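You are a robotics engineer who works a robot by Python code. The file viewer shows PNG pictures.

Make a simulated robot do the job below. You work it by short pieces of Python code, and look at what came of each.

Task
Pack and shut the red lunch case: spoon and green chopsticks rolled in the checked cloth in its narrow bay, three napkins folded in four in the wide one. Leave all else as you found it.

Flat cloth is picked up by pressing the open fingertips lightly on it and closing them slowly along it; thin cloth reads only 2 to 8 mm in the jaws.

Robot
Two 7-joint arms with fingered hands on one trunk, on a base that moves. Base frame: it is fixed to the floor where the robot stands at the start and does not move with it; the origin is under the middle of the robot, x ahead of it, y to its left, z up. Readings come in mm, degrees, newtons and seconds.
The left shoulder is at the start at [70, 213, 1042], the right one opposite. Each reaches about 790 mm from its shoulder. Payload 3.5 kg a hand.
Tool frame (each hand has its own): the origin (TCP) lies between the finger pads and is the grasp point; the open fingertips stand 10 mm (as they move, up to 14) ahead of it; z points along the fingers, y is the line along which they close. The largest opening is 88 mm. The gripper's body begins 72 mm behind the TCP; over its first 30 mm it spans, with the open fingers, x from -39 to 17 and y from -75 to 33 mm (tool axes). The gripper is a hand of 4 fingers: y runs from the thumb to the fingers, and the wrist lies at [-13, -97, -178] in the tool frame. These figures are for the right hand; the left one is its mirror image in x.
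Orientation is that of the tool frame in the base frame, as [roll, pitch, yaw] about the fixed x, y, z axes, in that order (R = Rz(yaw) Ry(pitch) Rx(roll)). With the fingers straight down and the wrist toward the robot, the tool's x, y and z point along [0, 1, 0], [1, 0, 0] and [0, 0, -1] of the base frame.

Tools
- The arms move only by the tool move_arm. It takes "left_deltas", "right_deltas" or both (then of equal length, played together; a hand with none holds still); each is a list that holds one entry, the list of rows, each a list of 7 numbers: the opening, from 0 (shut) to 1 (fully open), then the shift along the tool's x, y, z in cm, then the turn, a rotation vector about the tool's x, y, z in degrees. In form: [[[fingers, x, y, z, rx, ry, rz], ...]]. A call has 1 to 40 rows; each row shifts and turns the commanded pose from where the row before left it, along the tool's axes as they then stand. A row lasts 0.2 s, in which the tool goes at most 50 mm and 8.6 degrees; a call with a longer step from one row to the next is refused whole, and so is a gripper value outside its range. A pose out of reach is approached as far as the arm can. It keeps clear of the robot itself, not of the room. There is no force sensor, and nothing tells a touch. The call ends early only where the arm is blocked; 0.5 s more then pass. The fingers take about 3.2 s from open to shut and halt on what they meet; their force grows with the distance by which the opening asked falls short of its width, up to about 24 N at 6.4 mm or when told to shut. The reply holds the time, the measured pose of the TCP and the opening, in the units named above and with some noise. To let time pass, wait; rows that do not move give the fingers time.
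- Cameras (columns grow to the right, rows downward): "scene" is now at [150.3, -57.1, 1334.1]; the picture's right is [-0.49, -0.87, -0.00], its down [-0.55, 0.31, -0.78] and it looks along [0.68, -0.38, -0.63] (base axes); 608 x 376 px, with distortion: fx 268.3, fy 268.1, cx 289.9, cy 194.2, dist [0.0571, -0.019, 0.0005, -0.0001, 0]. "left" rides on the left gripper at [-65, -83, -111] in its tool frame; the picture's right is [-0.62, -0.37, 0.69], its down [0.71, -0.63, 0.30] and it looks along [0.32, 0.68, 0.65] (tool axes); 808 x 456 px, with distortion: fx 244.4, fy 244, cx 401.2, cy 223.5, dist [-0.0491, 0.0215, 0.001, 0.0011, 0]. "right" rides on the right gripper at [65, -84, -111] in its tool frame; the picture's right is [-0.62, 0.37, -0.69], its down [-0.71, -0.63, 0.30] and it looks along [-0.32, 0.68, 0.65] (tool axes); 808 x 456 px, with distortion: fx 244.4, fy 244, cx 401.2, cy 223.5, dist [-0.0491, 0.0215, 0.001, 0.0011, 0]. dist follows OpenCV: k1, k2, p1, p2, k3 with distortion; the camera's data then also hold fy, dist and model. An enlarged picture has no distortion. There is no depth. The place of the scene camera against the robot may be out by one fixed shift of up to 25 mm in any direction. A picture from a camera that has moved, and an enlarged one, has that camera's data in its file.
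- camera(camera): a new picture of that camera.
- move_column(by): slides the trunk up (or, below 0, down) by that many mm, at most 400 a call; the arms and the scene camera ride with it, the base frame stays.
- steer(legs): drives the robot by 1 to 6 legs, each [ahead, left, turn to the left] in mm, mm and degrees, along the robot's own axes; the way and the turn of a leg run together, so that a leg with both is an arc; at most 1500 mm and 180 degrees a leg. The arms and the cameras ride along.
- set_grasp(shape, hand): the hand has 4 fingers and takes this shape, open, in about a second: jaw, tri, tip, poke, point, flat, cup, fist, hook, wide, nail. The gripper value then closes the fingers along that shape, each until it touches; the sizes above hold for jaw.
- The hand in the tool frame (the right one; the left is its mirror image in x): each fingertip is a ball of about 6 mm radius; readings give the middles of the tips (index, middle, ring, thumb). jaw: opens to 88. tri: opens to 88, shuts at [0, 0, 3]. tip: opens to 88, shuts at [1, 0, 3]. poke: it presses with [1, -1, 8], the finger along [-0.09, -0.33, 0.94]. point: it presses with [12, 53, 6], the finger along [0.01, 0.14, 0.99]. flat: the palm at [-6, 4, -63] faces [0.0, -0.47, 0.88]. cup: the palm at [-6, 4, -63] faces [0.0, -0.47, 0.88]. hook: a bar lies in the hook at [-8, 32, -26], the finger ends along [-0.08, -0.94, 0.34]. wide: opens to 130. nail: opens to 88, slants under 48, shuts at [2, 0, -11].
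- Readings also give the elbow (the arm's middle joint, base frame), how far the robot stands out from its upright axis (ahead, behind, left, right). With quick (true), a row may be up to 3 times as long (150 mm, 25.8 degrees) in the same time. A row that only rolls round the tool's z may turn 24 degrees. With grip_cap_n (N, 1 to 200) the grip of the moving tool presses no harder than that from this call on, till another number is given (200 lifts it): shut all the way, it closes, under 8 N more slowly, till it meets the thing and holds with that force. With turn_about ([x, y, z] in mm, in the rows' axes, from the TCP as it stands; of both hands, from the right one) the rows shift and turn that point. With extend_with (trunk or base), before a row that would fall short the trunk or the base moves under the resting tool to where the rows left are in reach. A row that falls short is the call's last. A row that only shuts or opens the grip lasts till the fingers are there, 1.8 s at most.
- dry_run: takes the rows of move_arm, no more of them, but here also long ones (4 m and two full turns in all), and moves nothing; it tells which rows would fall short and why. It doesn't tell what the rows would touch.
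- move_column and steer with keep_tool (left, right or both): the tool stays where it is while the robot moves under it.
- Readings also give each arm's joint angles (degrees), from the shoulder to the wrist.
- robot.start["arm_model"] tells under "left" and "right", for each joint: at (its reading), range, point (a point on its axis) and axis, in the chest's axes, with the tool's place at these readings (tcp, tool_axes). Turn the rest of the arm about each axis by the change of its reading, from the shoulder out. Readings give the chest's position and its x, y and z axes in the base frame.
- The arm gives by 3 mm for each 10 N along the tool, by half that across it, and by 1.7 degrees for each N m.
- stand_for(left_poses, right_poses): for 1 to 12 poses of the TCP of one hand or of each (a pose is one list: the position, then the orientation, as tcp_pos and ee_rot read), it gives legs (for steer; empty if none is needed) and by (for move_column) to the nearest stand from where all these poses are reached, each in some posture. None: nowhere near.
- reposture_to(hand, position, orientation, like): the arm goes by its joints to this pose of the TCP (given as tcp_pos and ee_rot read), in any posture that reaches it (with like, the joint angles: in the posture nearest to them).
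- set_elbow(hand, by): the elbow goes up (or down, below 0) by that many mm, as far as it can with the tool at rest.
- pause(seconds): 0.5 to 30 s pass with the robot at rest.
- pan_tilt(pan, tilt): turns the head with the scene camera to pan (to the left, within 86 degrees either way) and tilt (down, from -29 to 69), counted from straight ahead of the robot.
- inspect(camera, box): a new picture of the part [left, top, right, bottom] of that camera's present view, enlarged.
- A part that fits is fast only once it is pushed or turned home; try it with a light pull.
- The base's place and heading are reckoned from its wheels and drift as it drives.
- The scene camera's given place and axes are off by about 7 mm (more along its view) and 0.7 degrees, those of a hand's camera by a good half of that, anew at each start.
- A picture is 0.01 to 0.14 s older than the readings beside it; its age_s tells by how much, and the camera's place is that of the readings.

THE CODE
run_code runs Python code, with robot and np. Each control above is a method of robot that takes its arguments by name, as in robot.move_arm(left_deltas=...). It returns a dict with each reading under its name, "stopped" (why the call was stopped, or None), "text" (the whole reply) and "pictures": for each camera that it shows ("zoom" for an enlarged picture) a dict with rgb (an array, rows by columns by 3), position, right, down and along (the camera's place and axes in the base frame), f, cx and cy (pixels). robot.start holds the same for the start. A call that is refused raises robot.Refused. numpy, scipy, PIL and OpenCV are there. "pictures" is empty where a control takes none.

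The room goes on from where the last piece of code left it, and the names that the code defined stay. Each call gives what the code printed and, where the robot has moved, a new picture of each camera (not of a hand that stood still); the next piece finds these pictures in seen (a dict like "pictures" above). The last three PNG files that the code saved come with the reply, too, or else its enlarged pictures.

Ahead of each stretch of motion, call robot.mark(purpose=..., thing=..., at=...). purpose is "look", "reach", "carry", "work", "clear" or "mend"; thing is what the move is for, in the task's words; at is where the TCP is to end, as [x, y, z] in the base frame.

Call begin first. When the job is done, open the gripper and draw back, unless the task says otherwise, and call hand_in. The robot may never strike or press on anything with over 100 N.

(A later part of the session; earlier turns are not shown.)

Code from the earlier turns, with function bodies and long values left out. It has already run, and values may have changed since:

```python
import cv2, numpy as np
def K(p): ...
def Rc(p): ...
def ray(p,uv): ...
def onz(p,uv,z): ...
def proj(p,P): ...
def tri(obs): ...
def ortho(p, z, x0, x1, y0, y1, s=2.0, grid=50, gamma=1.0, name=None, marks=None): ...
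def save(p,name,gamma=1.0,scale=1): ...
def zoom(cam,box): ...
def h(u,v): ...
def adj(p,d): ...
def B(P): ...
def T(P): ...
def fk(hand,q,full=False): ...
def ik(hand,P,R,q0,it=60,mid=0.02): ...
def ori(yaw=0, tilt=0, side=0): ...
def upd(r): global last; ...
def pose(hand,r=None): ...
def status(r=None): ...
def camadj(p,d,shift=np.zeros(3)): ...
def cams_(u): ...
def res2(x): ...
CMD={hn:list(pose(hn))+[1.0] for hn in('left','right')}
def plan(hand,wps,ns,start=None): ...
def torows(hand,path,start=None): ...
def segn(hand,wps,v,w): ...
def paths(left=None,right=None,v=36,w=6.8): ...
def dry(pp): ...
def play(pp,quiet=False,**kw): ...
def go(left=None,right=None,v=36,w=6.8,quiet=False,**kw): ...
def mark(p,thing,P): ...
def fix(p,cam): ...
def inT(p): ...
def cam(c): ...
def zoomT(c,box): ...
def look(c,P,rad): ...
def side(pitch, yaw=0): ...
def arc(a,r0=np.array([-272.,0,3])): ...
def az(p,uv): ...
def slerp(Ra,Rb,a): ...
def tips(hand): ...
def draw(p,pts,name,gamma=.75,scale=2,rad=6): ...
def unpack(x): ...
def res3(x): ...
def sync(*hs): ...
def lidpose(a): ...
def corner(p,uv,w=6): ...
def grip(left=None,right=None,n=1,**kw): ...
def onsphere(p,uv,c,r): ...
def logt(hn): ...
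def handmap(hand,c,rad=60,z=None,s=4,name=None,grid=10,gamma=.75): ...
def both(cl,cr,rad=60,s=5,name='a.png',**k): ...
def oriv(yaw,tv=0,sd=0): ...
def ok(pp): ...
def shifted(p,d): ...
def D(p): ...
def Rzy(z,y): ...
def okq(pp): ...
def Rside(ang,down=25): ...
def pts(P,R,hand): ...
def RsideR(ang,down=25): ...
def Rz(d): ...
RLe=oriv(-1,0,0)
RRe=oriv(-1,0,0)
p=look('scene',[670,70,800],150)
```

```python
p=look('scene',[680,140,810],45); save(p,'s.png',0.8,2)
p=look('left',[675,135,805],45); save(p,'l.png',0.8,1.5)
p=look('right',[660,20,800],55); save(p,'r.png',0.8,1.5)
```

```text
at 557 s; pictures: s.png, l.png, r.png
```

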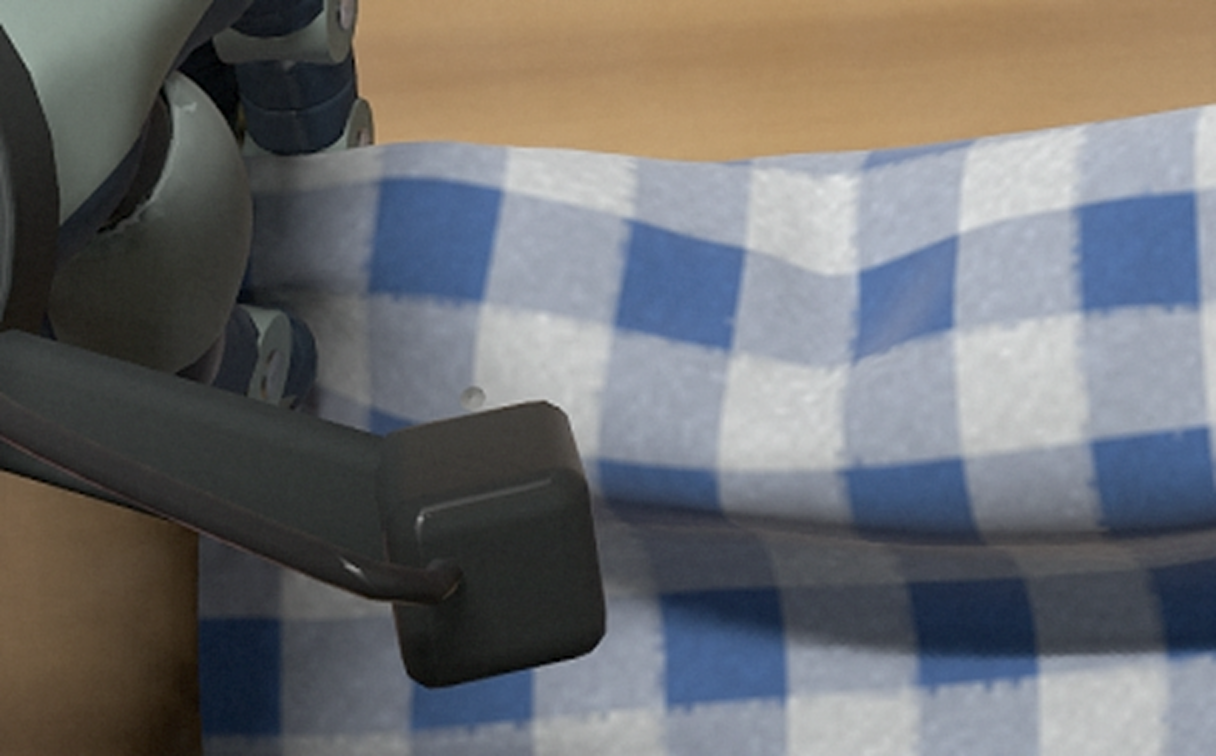

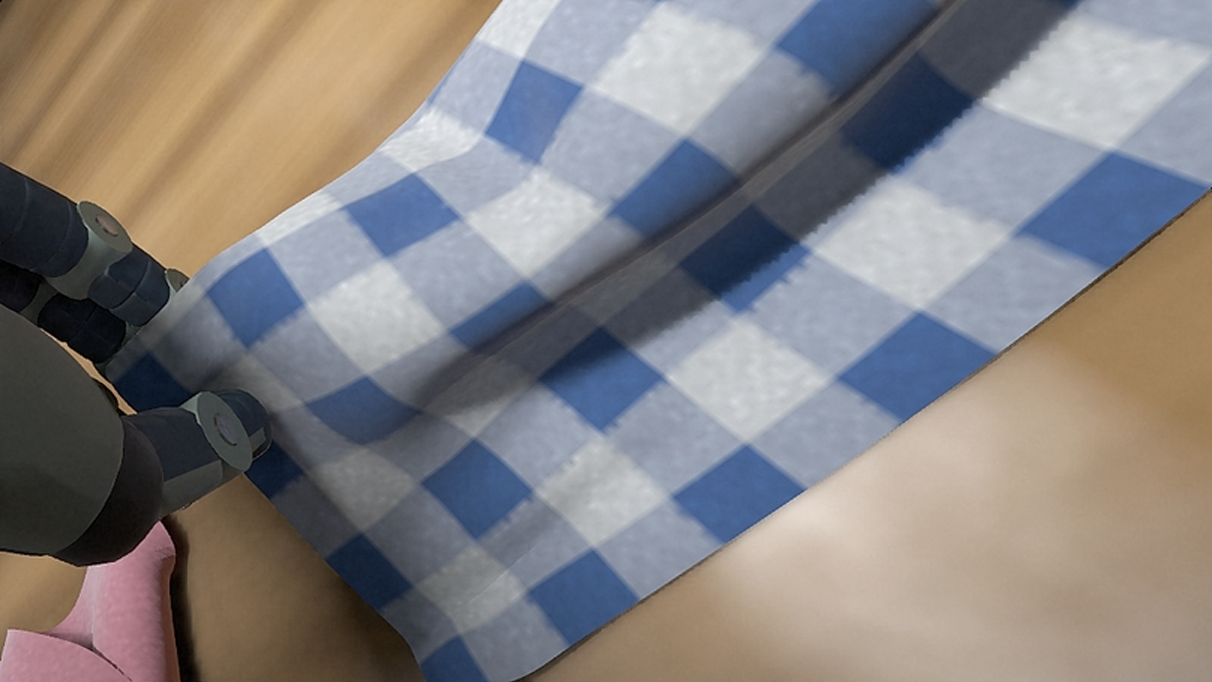

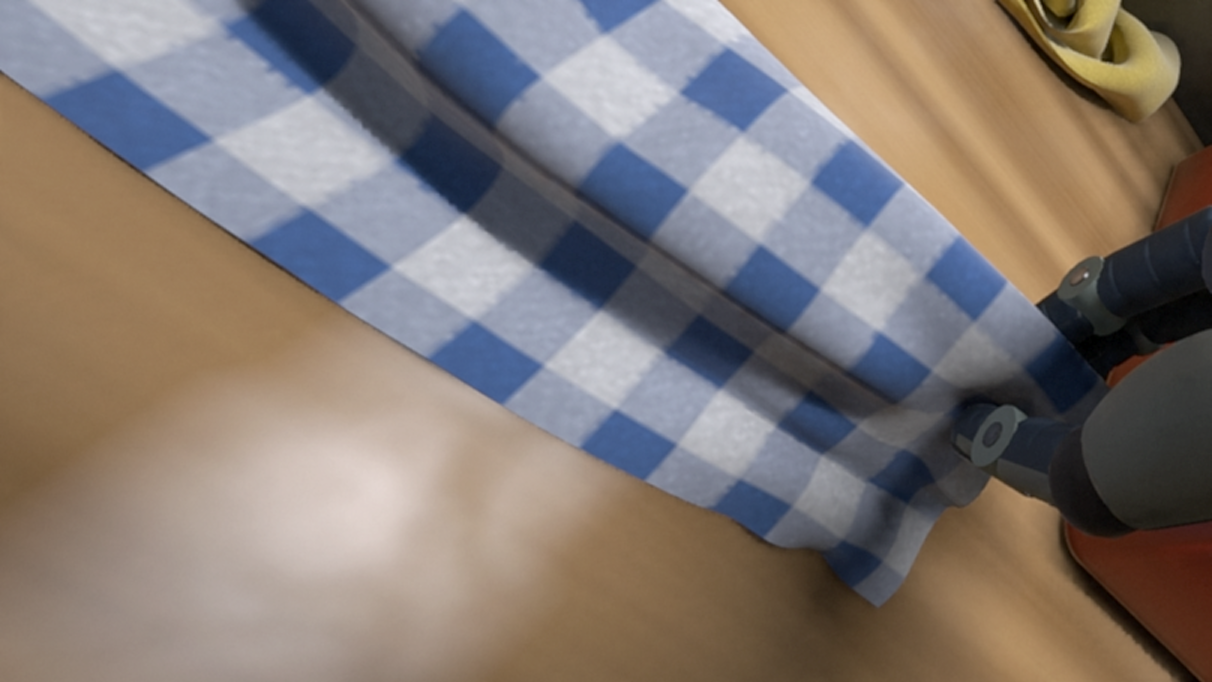

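```python
dl=np.array([686,180,827.5]); dr=np.array([669,-36,822.])
# planned carry, tested first
def pair(u,vm,z,skew=0):
    # scene coordinates of the roll's middle -> told TCPs (left, right)
    return [u+4+skew,vm+108,z],[u-8-skew,vm-108,z-5.5]
for nm,(u,vm,z) in dict(a=(680,60,930),b=(830,-268,930),c=(830,-268,875),d=(730,-268,862),e=(728,-268,815)).items():
    a,b=pair(u,vm,z); print(nm,a,b)
W=[(690,50,935),(830,-268,935),(810,-268,868),(732,-268,860),(728,-268,815)]
pp=paths(left=[(pair(*w)[0],RLe,0.0,25) for w in W],right=[(pair(*w)[1],RRe,0.0,25) for w in W])
print(len(pp['left'])); print(dry(pp))
```

```text
a [684, 168, 930] [672, -48, 924.5]
b [834, -160, 930] [822, -376, 924.5]
c [834, -160, 875] [822, -376, 869.5]
d [734, -160, 862] [722, -376, 856.5]
e [732, -160, 815] [720, -376, 809.5]
28
28 rows: left hand would fall short: row 18, 19 (row 18: joint 2 at its end (1 is at the shoulder); short by 13.0 mm and 0.0 degrees; no clear posture reaches the last pose from here; it does with the base -71.0 mm ahead and -71.0 to the left and the trunk moved by -150.0; with extend_with the robot looks for a place from which the rows are in reach)
left fingertips at the last pose, as now bent (base frame): [[676.0, -342.0, 812.0], [679.0, -329.0, 812.0], [680.0, -315.0, 815.0], [663.0, -334.0, 814.0]]
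right fingertips at the last pose, as now bent (base frame): [[614.0, -538.0, 805.0], [611.0, -552.0, 805.0], [604.0, -564.0, 808.0], [600.0, -539.0, 807.0]]
{'stopped': None, 'text': 'left hand would fall short: row 18, 19 (row 18: joint 2 at its end (1 is at the shoulder); short by 13.0 mm and 0.0 degrees; no clear posture reaches the last pose from here; it does with the base -71.0 mm ahead and -71.0 to the left and the trunk moved by -150.0; with extend_with the robot looks for a place from which the rows are in reach)\nleft fingertips at the last pose, as now bent (base frame): [[676.0, -342.0, 812.0], [679.0, -329.0, 812.0], [680.0, -315.0, 815.0], [663.0, -334.0, 814.0]]\nright fingertips at the last pose, as now bent (base frame): [[614.0, -538.0, 805.0], [611.0, -552.0, 805.0], [604.0, -564.0, 808.0], [600.0, -539.0, 807.0]]', 'left hand would fall short': 'row 18, 19 (row 18: joint 2 at its end (1 is at the shoulder); short by 13.0 mm and 0.0 degrees; no clear posture reaches the last pose from here; it does with the base -71.0 mm ahead and -71.0 to the left and the trunk moved by -150.0; with extend_with the robot looks for a place from which the rows are in reach)', 'left fingertips at the last pose, as now bent (base frame)': [[676.0, -342.0, 812.0], [679.0, -329.0, 812.0], [680.0, -315.0, 815.0], [663.0, -334.0, 814.0]], 'right fingertips at the last pose, as now bent (base frame)': [[614.0, -538.0, 805.0], [611.0, -552.0, 805.0], [604.0, -564.0, 808.0], [600.0, -539.0, 807.0]], 'pictures': {}}
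at 557 s; pictures: scene
```

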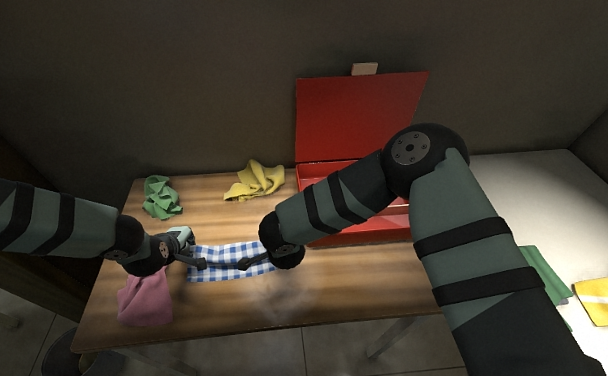

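```python
def pair(u,vm,z,skew=0):
    return [u+4+skew,vm+108,z],[u-8-skew,vm-108,z-5.5]
def Wp(W,g=0.0,spd=25):
    return dict(left=[(pair(*w[:3])[0],oriv(-1,w[3],0),g,w[4] if len(w)>4 else spd) for w in W],right=[(pair(*w[:3])[1],oriv(-1,w[3],0),g,w[4] if len(w)>4 else spd) for w in W])
W=[(670,60,930,0),(830,-270,935,20),(815,-270,868,22),(738,-270,860,8),(733,-270,815,0)]
pp=paths(**Wp(W))
print(len(pp['left'])); print(ok(pp))
```

```text
29
True
at 557 s; pictures: scene
```

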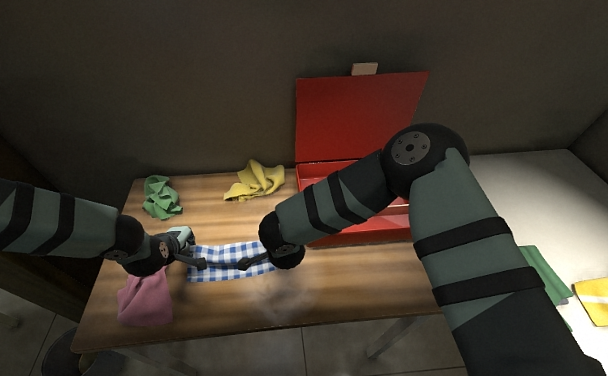

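```python
mark('carry','checked cloth roll with spoon and chopsticks',[682,178,880])
go(left=[([682,178,880],oriv(-1,4,0),0.0,12)],right=[([666,-38,874.5],oriv(-1,4,0),0.0,12)],grip_cap_n=7)
status()
p=cam('left'); save(p,'l.png',0.8,1.5)
p=cam('right'); save(p,'r.png',0.8,1.5)
p=look('scene',[670,70,830],150); save(p,'s.png',0.8,2)
```

```text
left at [681.2 177.7 881.2] err [-0.8 -0.3  1.2] 0.3 deg w 7.4
right at [664.6 -37.4 873.5] err [-1.4  0.6 -1. ] 0.5 deg w 6.2
left [681.2 177.7 881.2] z [0.07, 0.0, -1.0] y [1.0, -0.01, 0.07] w 7.4 jaw q [126.0, 25.0, 25.0, 125.0, 30.0, 36.0, -9.0] elb [ 505.  319. 1303.]
right [664.6 -37.4 873.5] z [0.07, 0.01, -1.0] y [1.0, -0.02, 0.07] w 6.2 jaw q [112.0, 2.0, 53.0, 114.0, 62.0, 33.0, 21.0] elb [ 544. -211. 1255.]
t 558.4 stopped None chest [ 198.9   -3.6 1162.4] base [187.0, -52.8, -15.2]
at 559 s; pictures: scene, right, left, l.png, r.png, s.png
```

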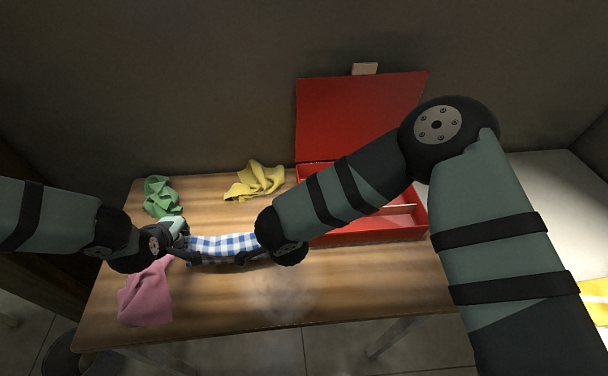

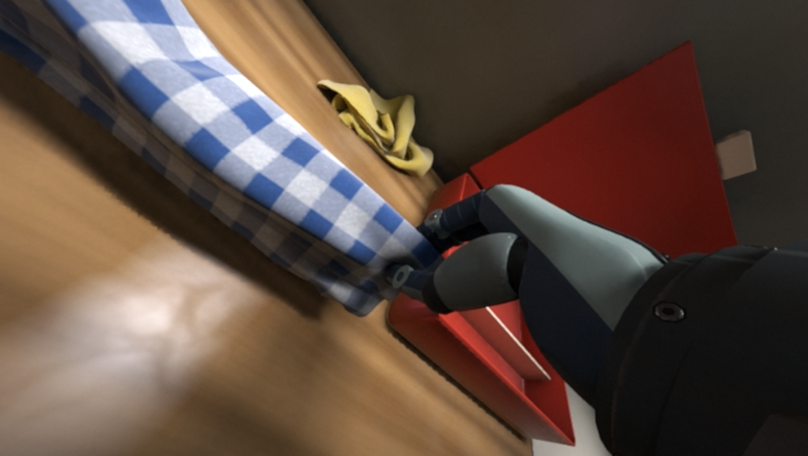

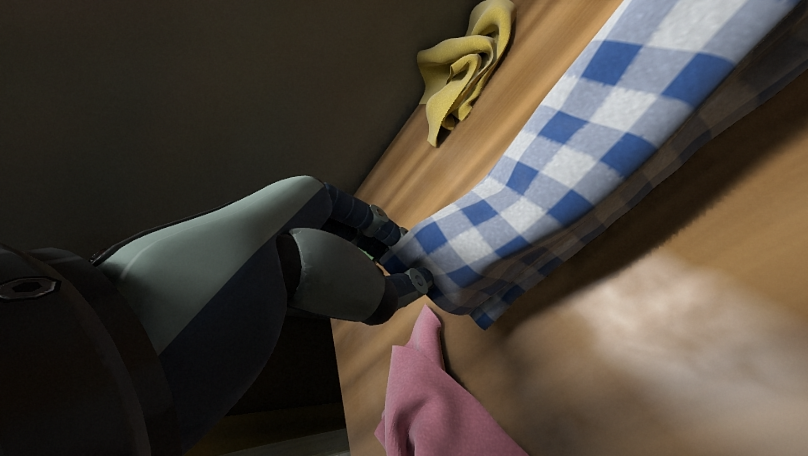

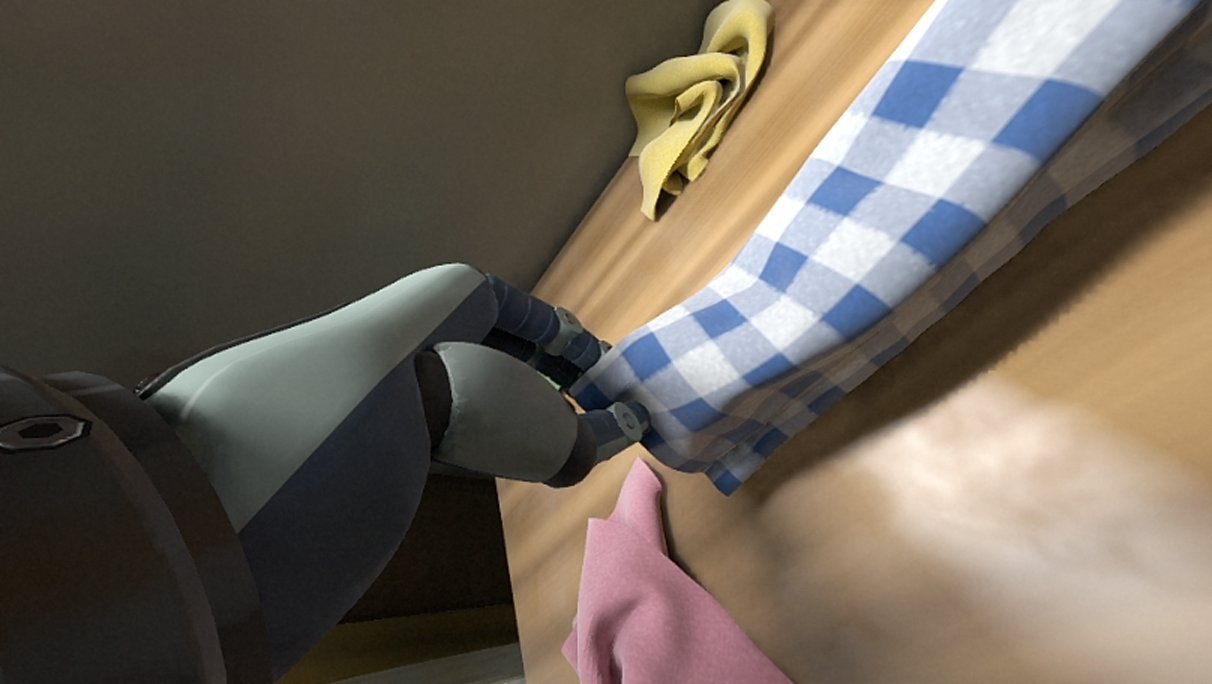

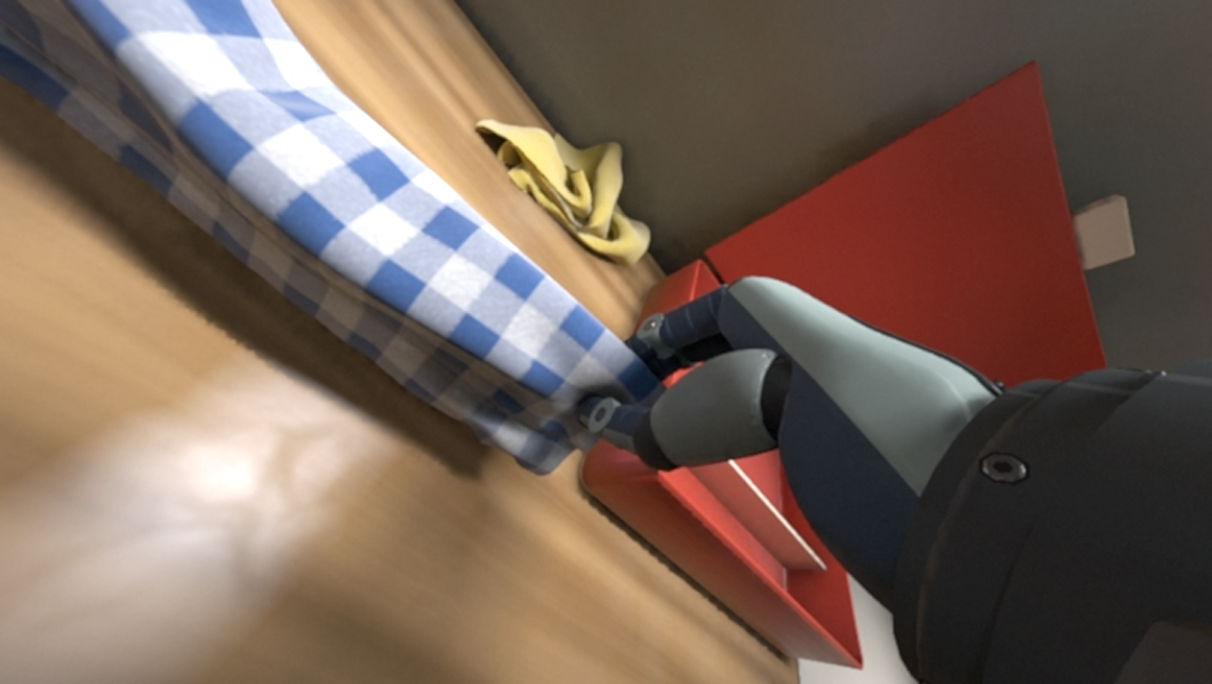

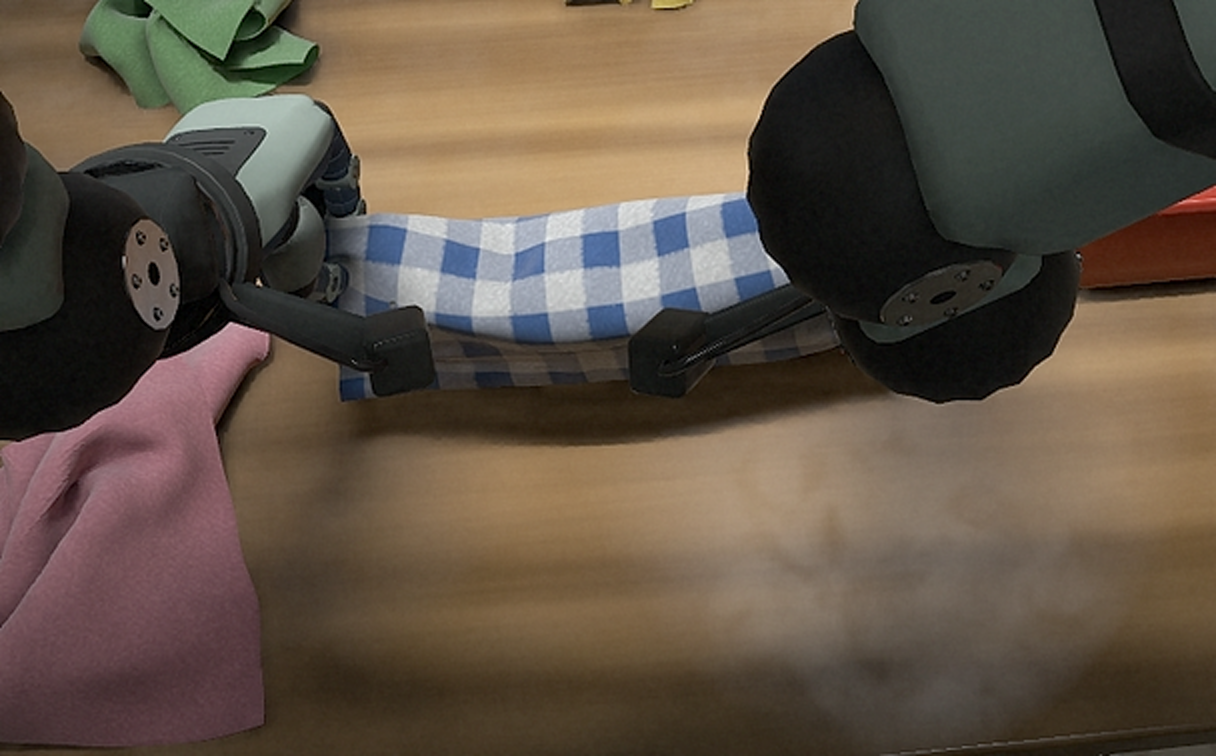

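```python
pl=cam('left'); pr=cam('right')
print(tri([(p,h(342,400)),(pl,np.array([728,493])/1.5)]))
for uv in [(541,473),(380,362),(200,215)]:
    for z in (800,810,820): print(uv,z,onz(pr,np.array(uv)/1.5,z))
```

```text
(array([662.7, 195.8, 797.3]), [0.1, 0.1])
(541, 473) 800 [660.6 -68.7 800. ]
(541, 473) 810 [655.6 -63.  810. ]
(541, 473) 820 [650.6 -57.2 820. ]
(380, 362) 800 [651.8  34.2 800. ]
(380, 362) 810 [647.3  34.2 810. ]
(380, 362) 820 [642.7  34.2 820. ]
(200, 215) 800 [651.9 119.  800. ]
(200, 215) 810 [647.3 114.2 810. ]
(200, 215) 820 [642.8 109.5 820. ]
at 559 s; pictures: none, as the robot has not moved
```

```python
def pair(u,vm,z,skew=1.5):
    return [u+4+skew,vm+108,z],[u-8-skew,vm-108,z-5.5]
W=[(695,45,950,8,22),(826,-270,952,18,30),(822,-270,884,20,22)]
pp=paths(**Wp(W)); print(len(pp['left']))
if ok(pp):
    mark('carry','checked cloth roll with spoon and chopsticks',pair(733,-270,820)[1])
    play(pp); status()
    p=cam('left'); save(p,'l.png',0.8,1.5)
    p=cam('right'); save(p,'r.png',0.8,1.5)
    p=cam('scene'); save(p,'s.png',0.8,2)
```

```text
20
left at [ 825.9 -162.4  883.7] err [-1.6 -0.4 -0.3] 0.4 deg w 7.4
right at [ 812.3 -377.   876.8] err [-0.2  1.  -1.7] 0.5 deg w 6.2
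left [ 825.9 -162.4  883.7] z [0.34, 0.01, -0.94] y [0.94, -0.02, 0.34] w 7.4 jaw q [82.0, -21.0, 81.0, 41.0, 44.0, 49.0, -45.0] elb [ 529.   73. 1119.]
right [ 812.3 -377.   876.8] z [0.34, 0.01, -0.94] y [0.94, -0.02, 0.34] w 6.2 jaw q [110.0, 55.0, 32.0, 91.0, -0.0, 21.0, -61.0] elb [ 438. -454. 1200.]
t 564.8 stopped None chest [ 199.3   -6.7 1162.3] base [187.0, -52.8, -15.2]
at 565 s; pictures: scene, right, left, l.png, r.png, s.png
```

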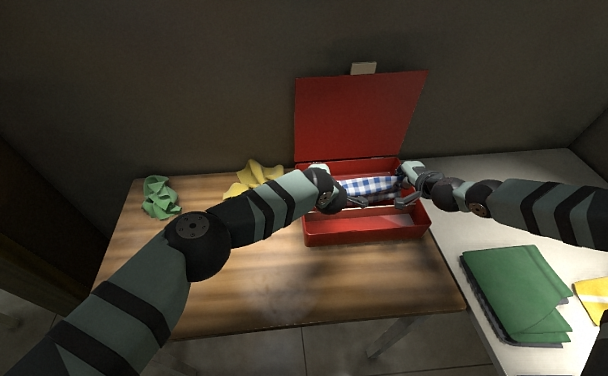

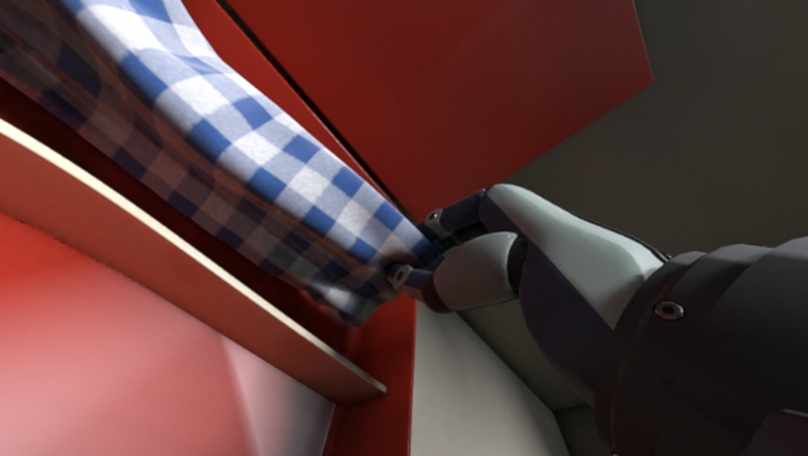

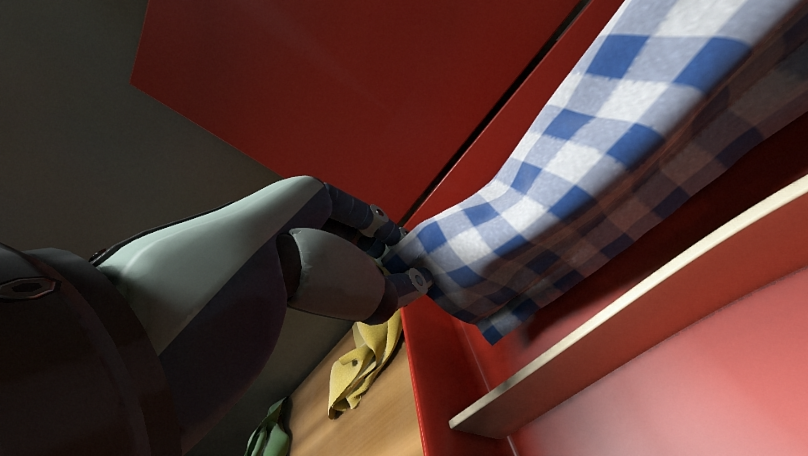

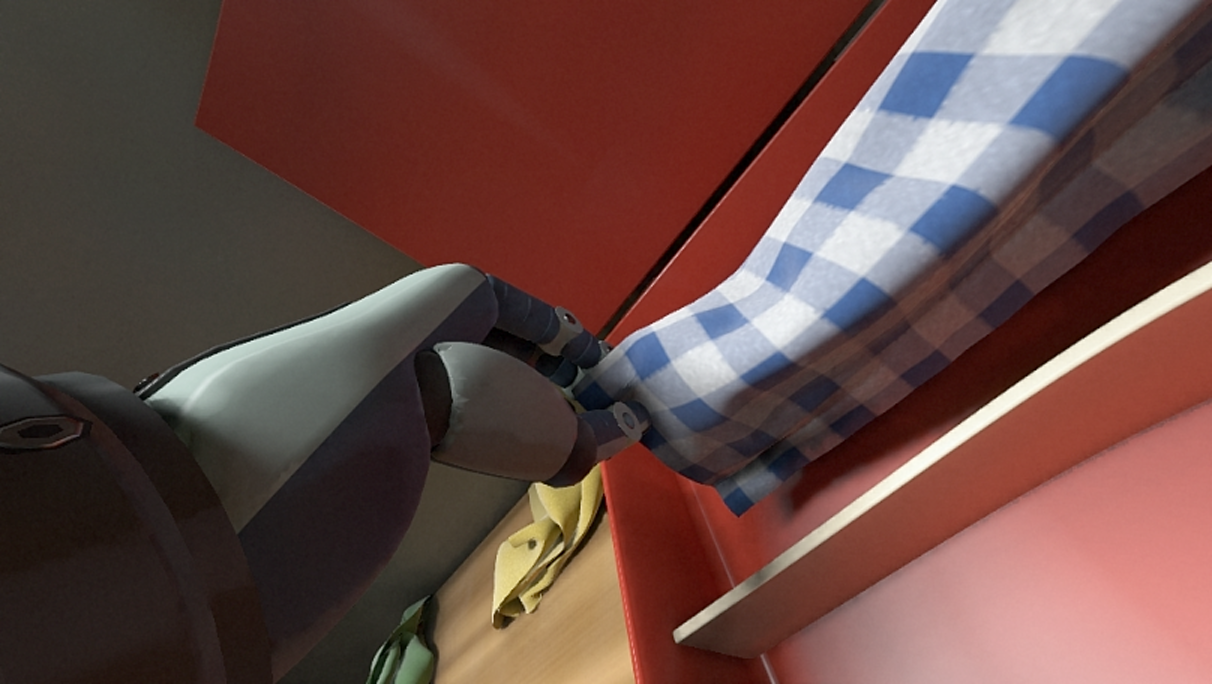

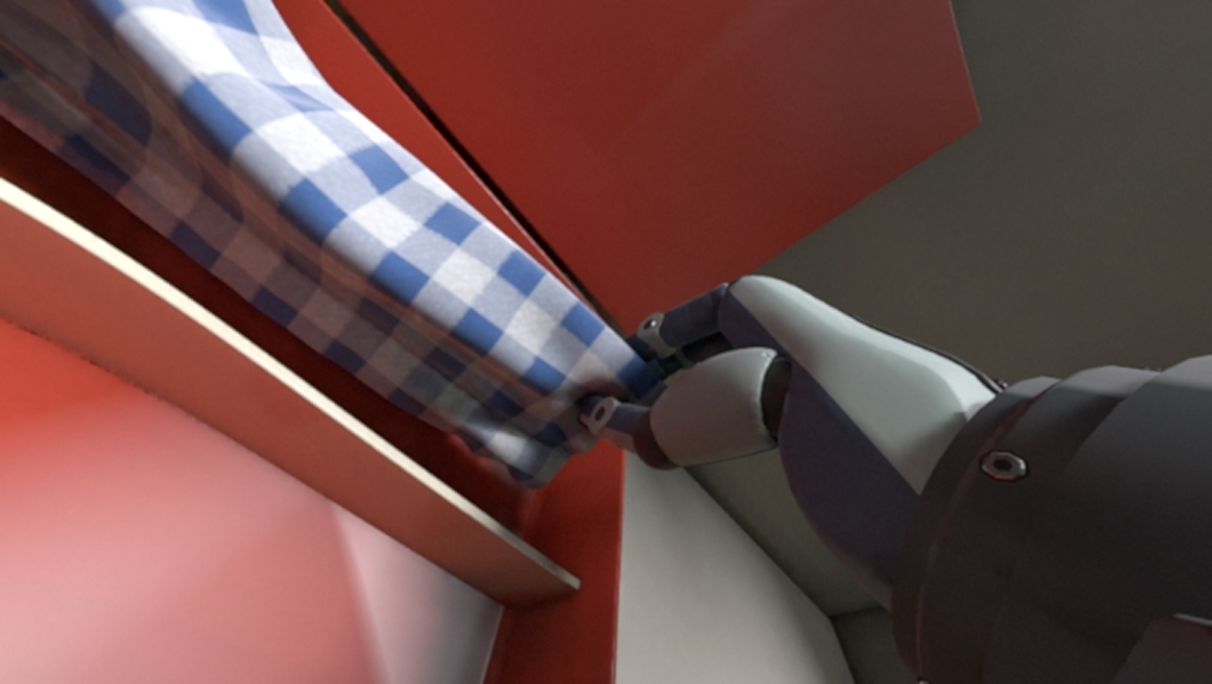

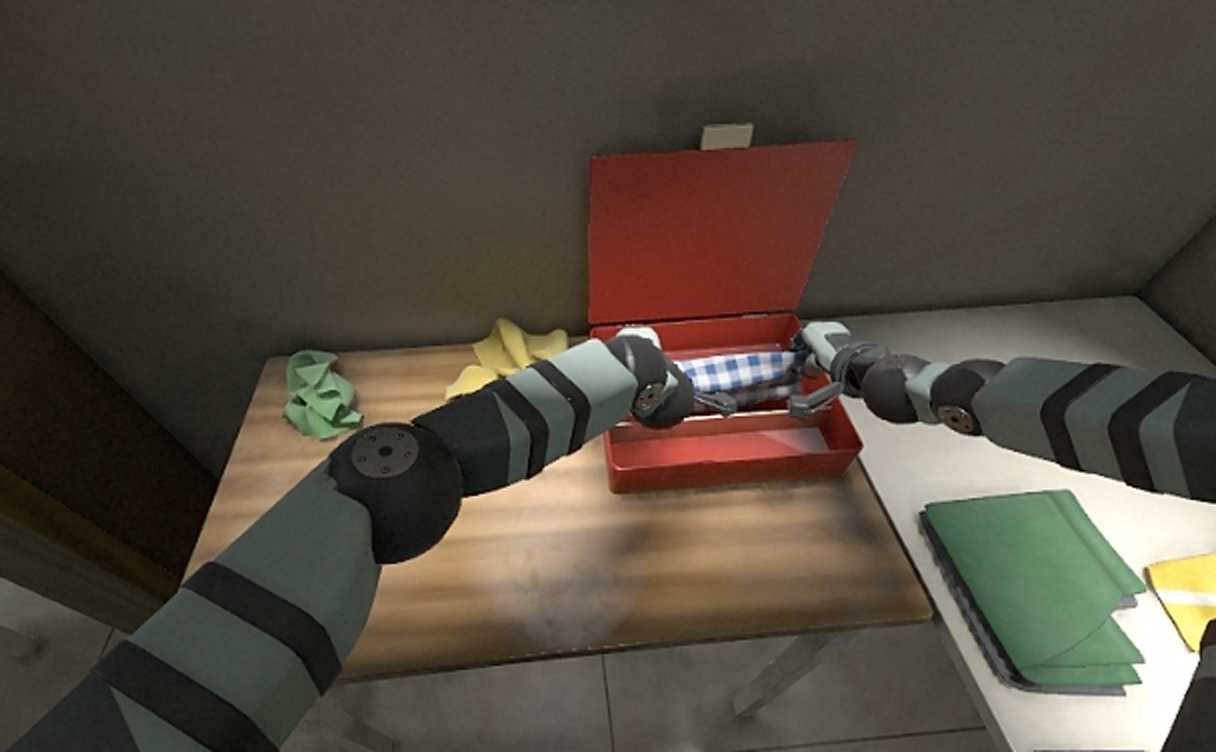

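```python
pl=cam('left'); pr=cam('right'); ps=cam('scene')
def onu(p,uv,u):
    o,d=p['position'],ray(p,uv)
    if isinstance(d,tuple): o,d=d
    d=np.array(d).ravel(); return o+d*(u-o[0])/d[0]
print('left')
for uv in [(678,637),(800,552),(900,480),(1000,408),(1100,337),(1160,300),(1208,272)]:
    print(uv,onz(pl,np.array(uv)/1.5,831),onu(pl,np.array(uv)/1.5,776))
print('base L',onz(pl,np.array((765,655))/1.5,787),onz(pl,np.array((1000,510))/1.5,787),onz(pl,np.array((1205,402))/1.5,787))
print('rim L',onz(pl,np.array((637,680))/1.5,852),onz(pl,np.array((606,480))/1.5,852))
print('right')
for uv in [(578,584),(450,496),(350,422),(250,350),(150,281),(70,228),(3,187)]:
    print(uv,onz(pr,np.array(uv)/1.5,825.5),onu(pr,np.array(uv)/1.5,765))
print('base R',onz(pr,np.array((503,604))/1.5,781.5),onz(pr,np.array((250,455))/1.5,781.5),onz(pr,np.array((5,322))/1.5,781.5))
print('rim R',onz(pr,np.array((617,680))/1.5,846.5),onz(pr,np.array((624,460))/1.5,846.5))
p=look('scene',[800,-270,840],170); save(p,'s.png',0.8,2)
```

```text
left
(678, 637) [ 776.6 -114.9  831. ] [ 776.  -116.   832.3]
(800, 552) [ 776.4 -173.2  831. ] [ 776.  -173.5  831.8]
(900, 480) [ 776.4 -210.7  831. ] [ 776.  -210.8  831.9]
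(1000, 408) [ 776.6 -241.3  831. ] [ 776.  -241.1  832.3]
(1100, 337) [ 777.4 -266.2  831. ] [ 776.  -265.1  834. ]
(1160, 300) [ 777.5 -277.5  831. ] [ 776.  -276.1  834.1]
(1208, 272) [ 777.6 -285.2  831. ] [ 776.  -283.5  834.4]
base L [ 774.2 -120.2  787. ] [ 774.6 -221.4  787. ] [ 774.9 -273.5  787. ]
rim L [ 763.5 -111.4  852. ] [ 841.7 -112.8  852. ]
right
(578, 584) [ 773.8 -430.   825.5] [ 765.  -416.6  839.2]
(450, 496) [ 773.  -357.5  825.5] [ 765.  -352.4  838. ]
(350, 422) [ 773.3 -313.5  825.5] [ 765.  -312.8  838.6]
(250, 350) [ 773.  -278.   825.5] [ 765.  -280.9  838.1]
(150, 281) [ 772.8 -249.9  825.5] [ 765.  -255.5  837.8]
(70, 228) [ 773.1 -232.4  825.5] [ 765.  -239.9  838.3]
(3, 187) [ 773.4 -221.   825.5] [ 765.  -229.9  838.6]
base R [ 772.1 -424.8  781.5] [ 769.5 -299.1  781.5] [ 769.3 -231.1  781.5]
rim R [ 740.1 -434.7  846.5] [ 834.7 -431.3  846.5]
at 565 s; pictures: s.png
```

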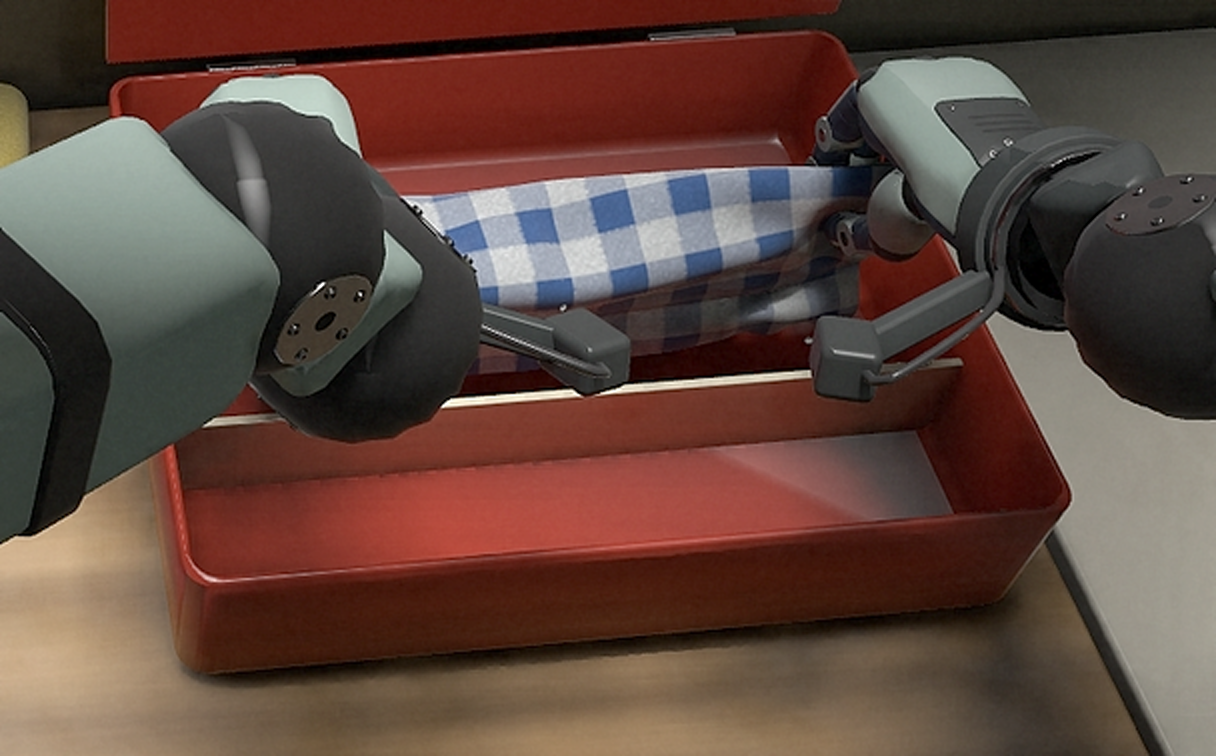

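```python
def pairb(d,z,dv=0):
    # d: distance from the divider (negative = in the narrow bay)
    return [775+d,-164+dv,z],[771+d,-380+dv,z-5.5]
def Wb(W,g=0.0):
    return dict(left=[(pairb(*w[:2])[0],oriv(-1,w[2],0),g,w[3]) for w in W],right=[(pairb(*w[:2])[1],oriv(-1,w[2],0),g,w[3]) for w in W])
pp=paths(**Wb([(-4,878,16,14),(-27,860,9,9)]))
if ok(pp):
    play(pp); status()
    p=cam('left'); save(p,'l.png',0.8,1.5)
    p=cam('right'); save(p,'r.png',0.8,1.5)
    p=look('scene',[770,-270,840],170); save(p,'s.png',0.8,2)
```

```text
left at [ 746.7 -164.3  860.5] err [-1.3 -0.3  0.5] 0.5 deg w 7.4
right at [ 743.1 -379.   852.3] err [-0.9  1.  -2.2] 0.1 deg w 6.2
left [ 746.7 -164.3  860.5] z [0.15, 0.01, -0.99] y [0.99, -0.02, 0.15] w 7.4 jaw q [78.0, -18.0, 90.0, 54.0, 64.0, 54.0, -32.0] elb [ 532.   85. 1107.]
right [ 743.1 -379.   852.3] z [0.16, 0.0, -0.99] y [0.99, -0.02, 0.16] w 6.2 jaw q [116.0, 61.0, 30.0, 101.0, 12.0, 20.0, -60.0] elb [ 409. -472. 1207.]
t 567.5 stopped None chest [ 199.    -7.1 1162.7] base [187.0, -52.8, -15.2]
at 569 s; pictures: scene, right, left, l.png, r.png, s.png
```

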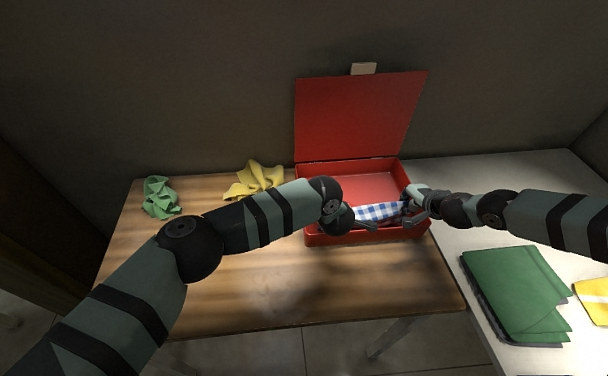

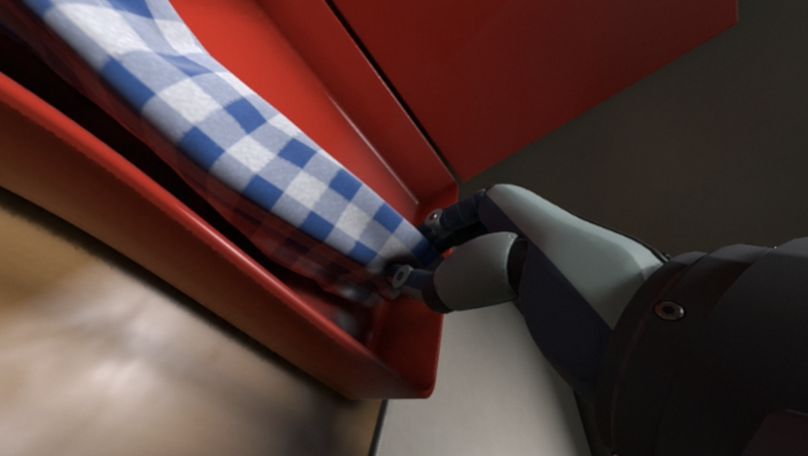

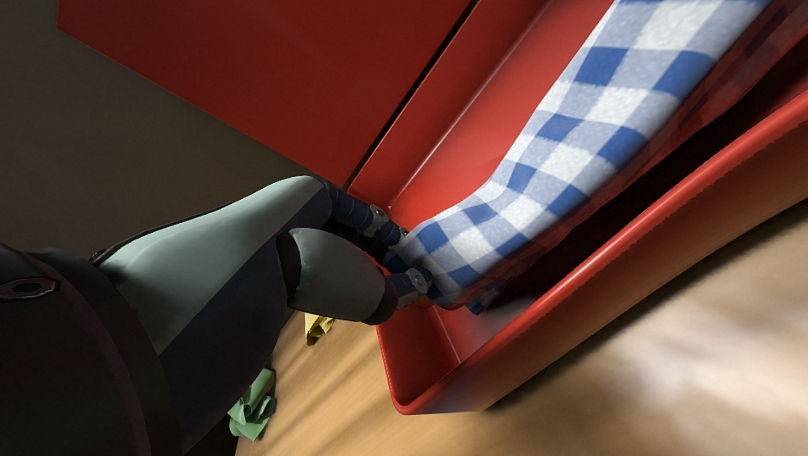

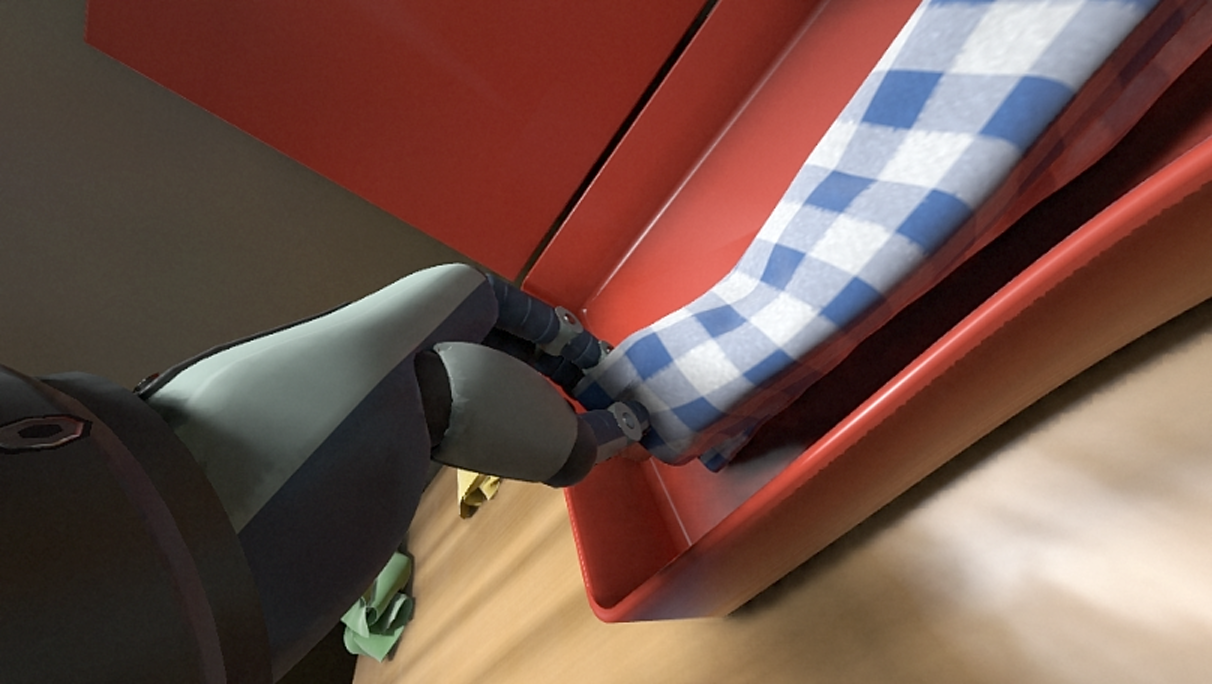

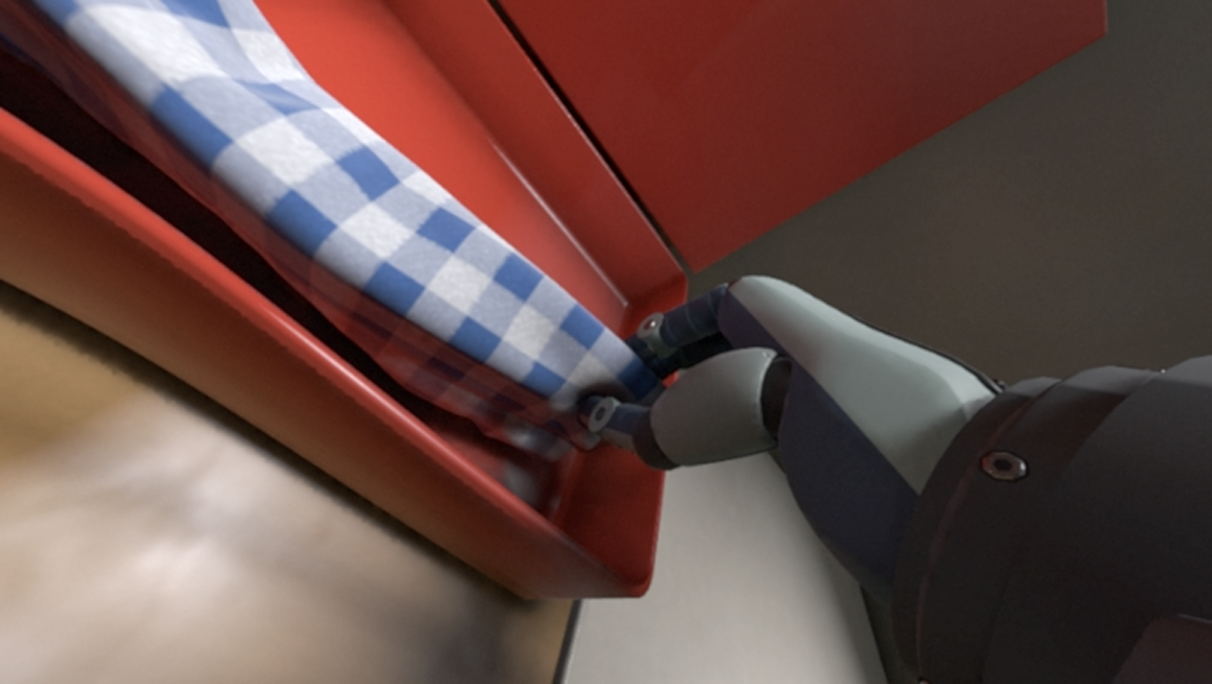

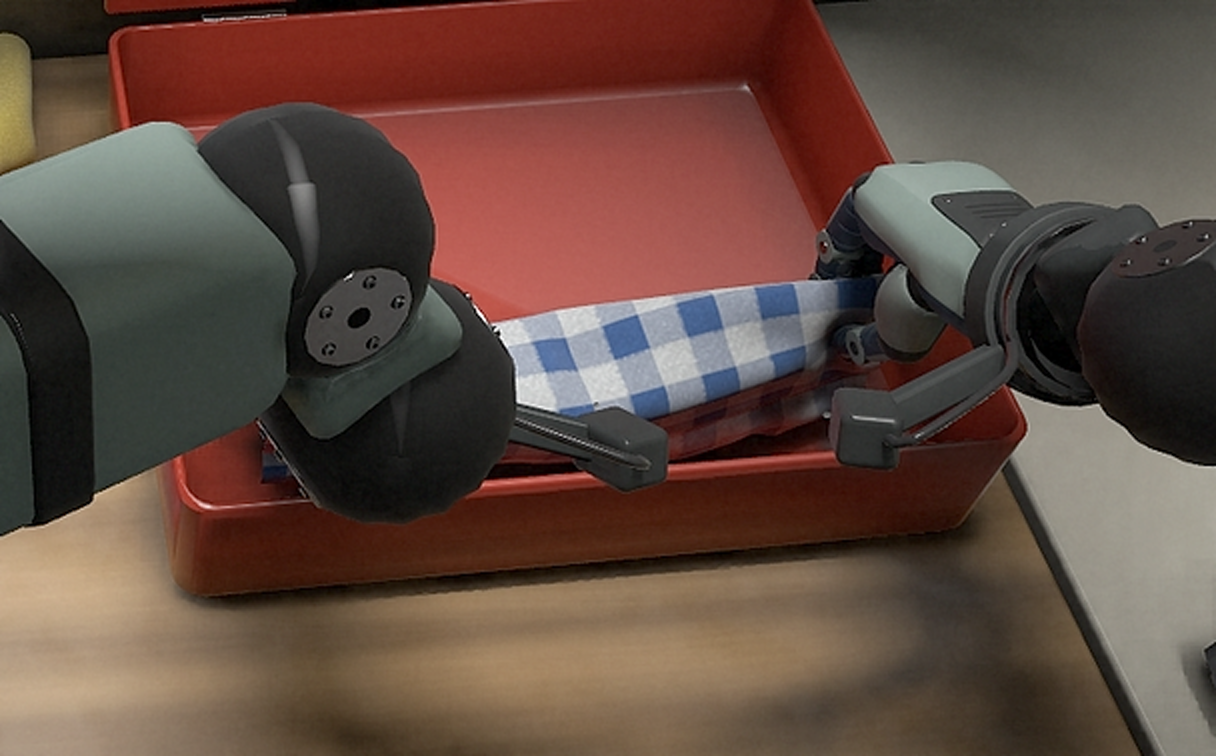

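```python
pl=cam('left'); pr=cam('right')
for z in (789,795,805): print(z,onz(pl,np.array((714,470))/1.5,z),onz(pr,np.array((560,455))/1.5,z-5.5))
print('front rim L',onz(pl,np.array((800,465))/1.5,852),onz(pl,np.array((620,612))/1.5,852),'R',onz(pr,np.array((500,490))/1.5,846.5),onz(pr,np.array((630,588))/1.5,846.5))
p=zoomT('left',[400,120,750,360]); save(p,'l.png',0.45,1.5)
p=zoomT('right',[80,120,430,360]); save(p,'r.png',0.45,1.5)
```

```text
789 [ 742.4 -151.5  789. ] [ 760.1 -415.1  783.5]
795 [ 739.2 -154.1  795. ] [ 755.7 -411.2  789.5]
805 [ 733.7 -158.5  805. ] [ 748.5 -404.6  799.5]
front rim L [ 693.7 -200.7  852. ] [ 693.1 -125.   852. ] R [ 690.4 -358.3  846.5] [ 690.6 -423.9  846.5]
at 569 s; pictures: l.png, r.png
```

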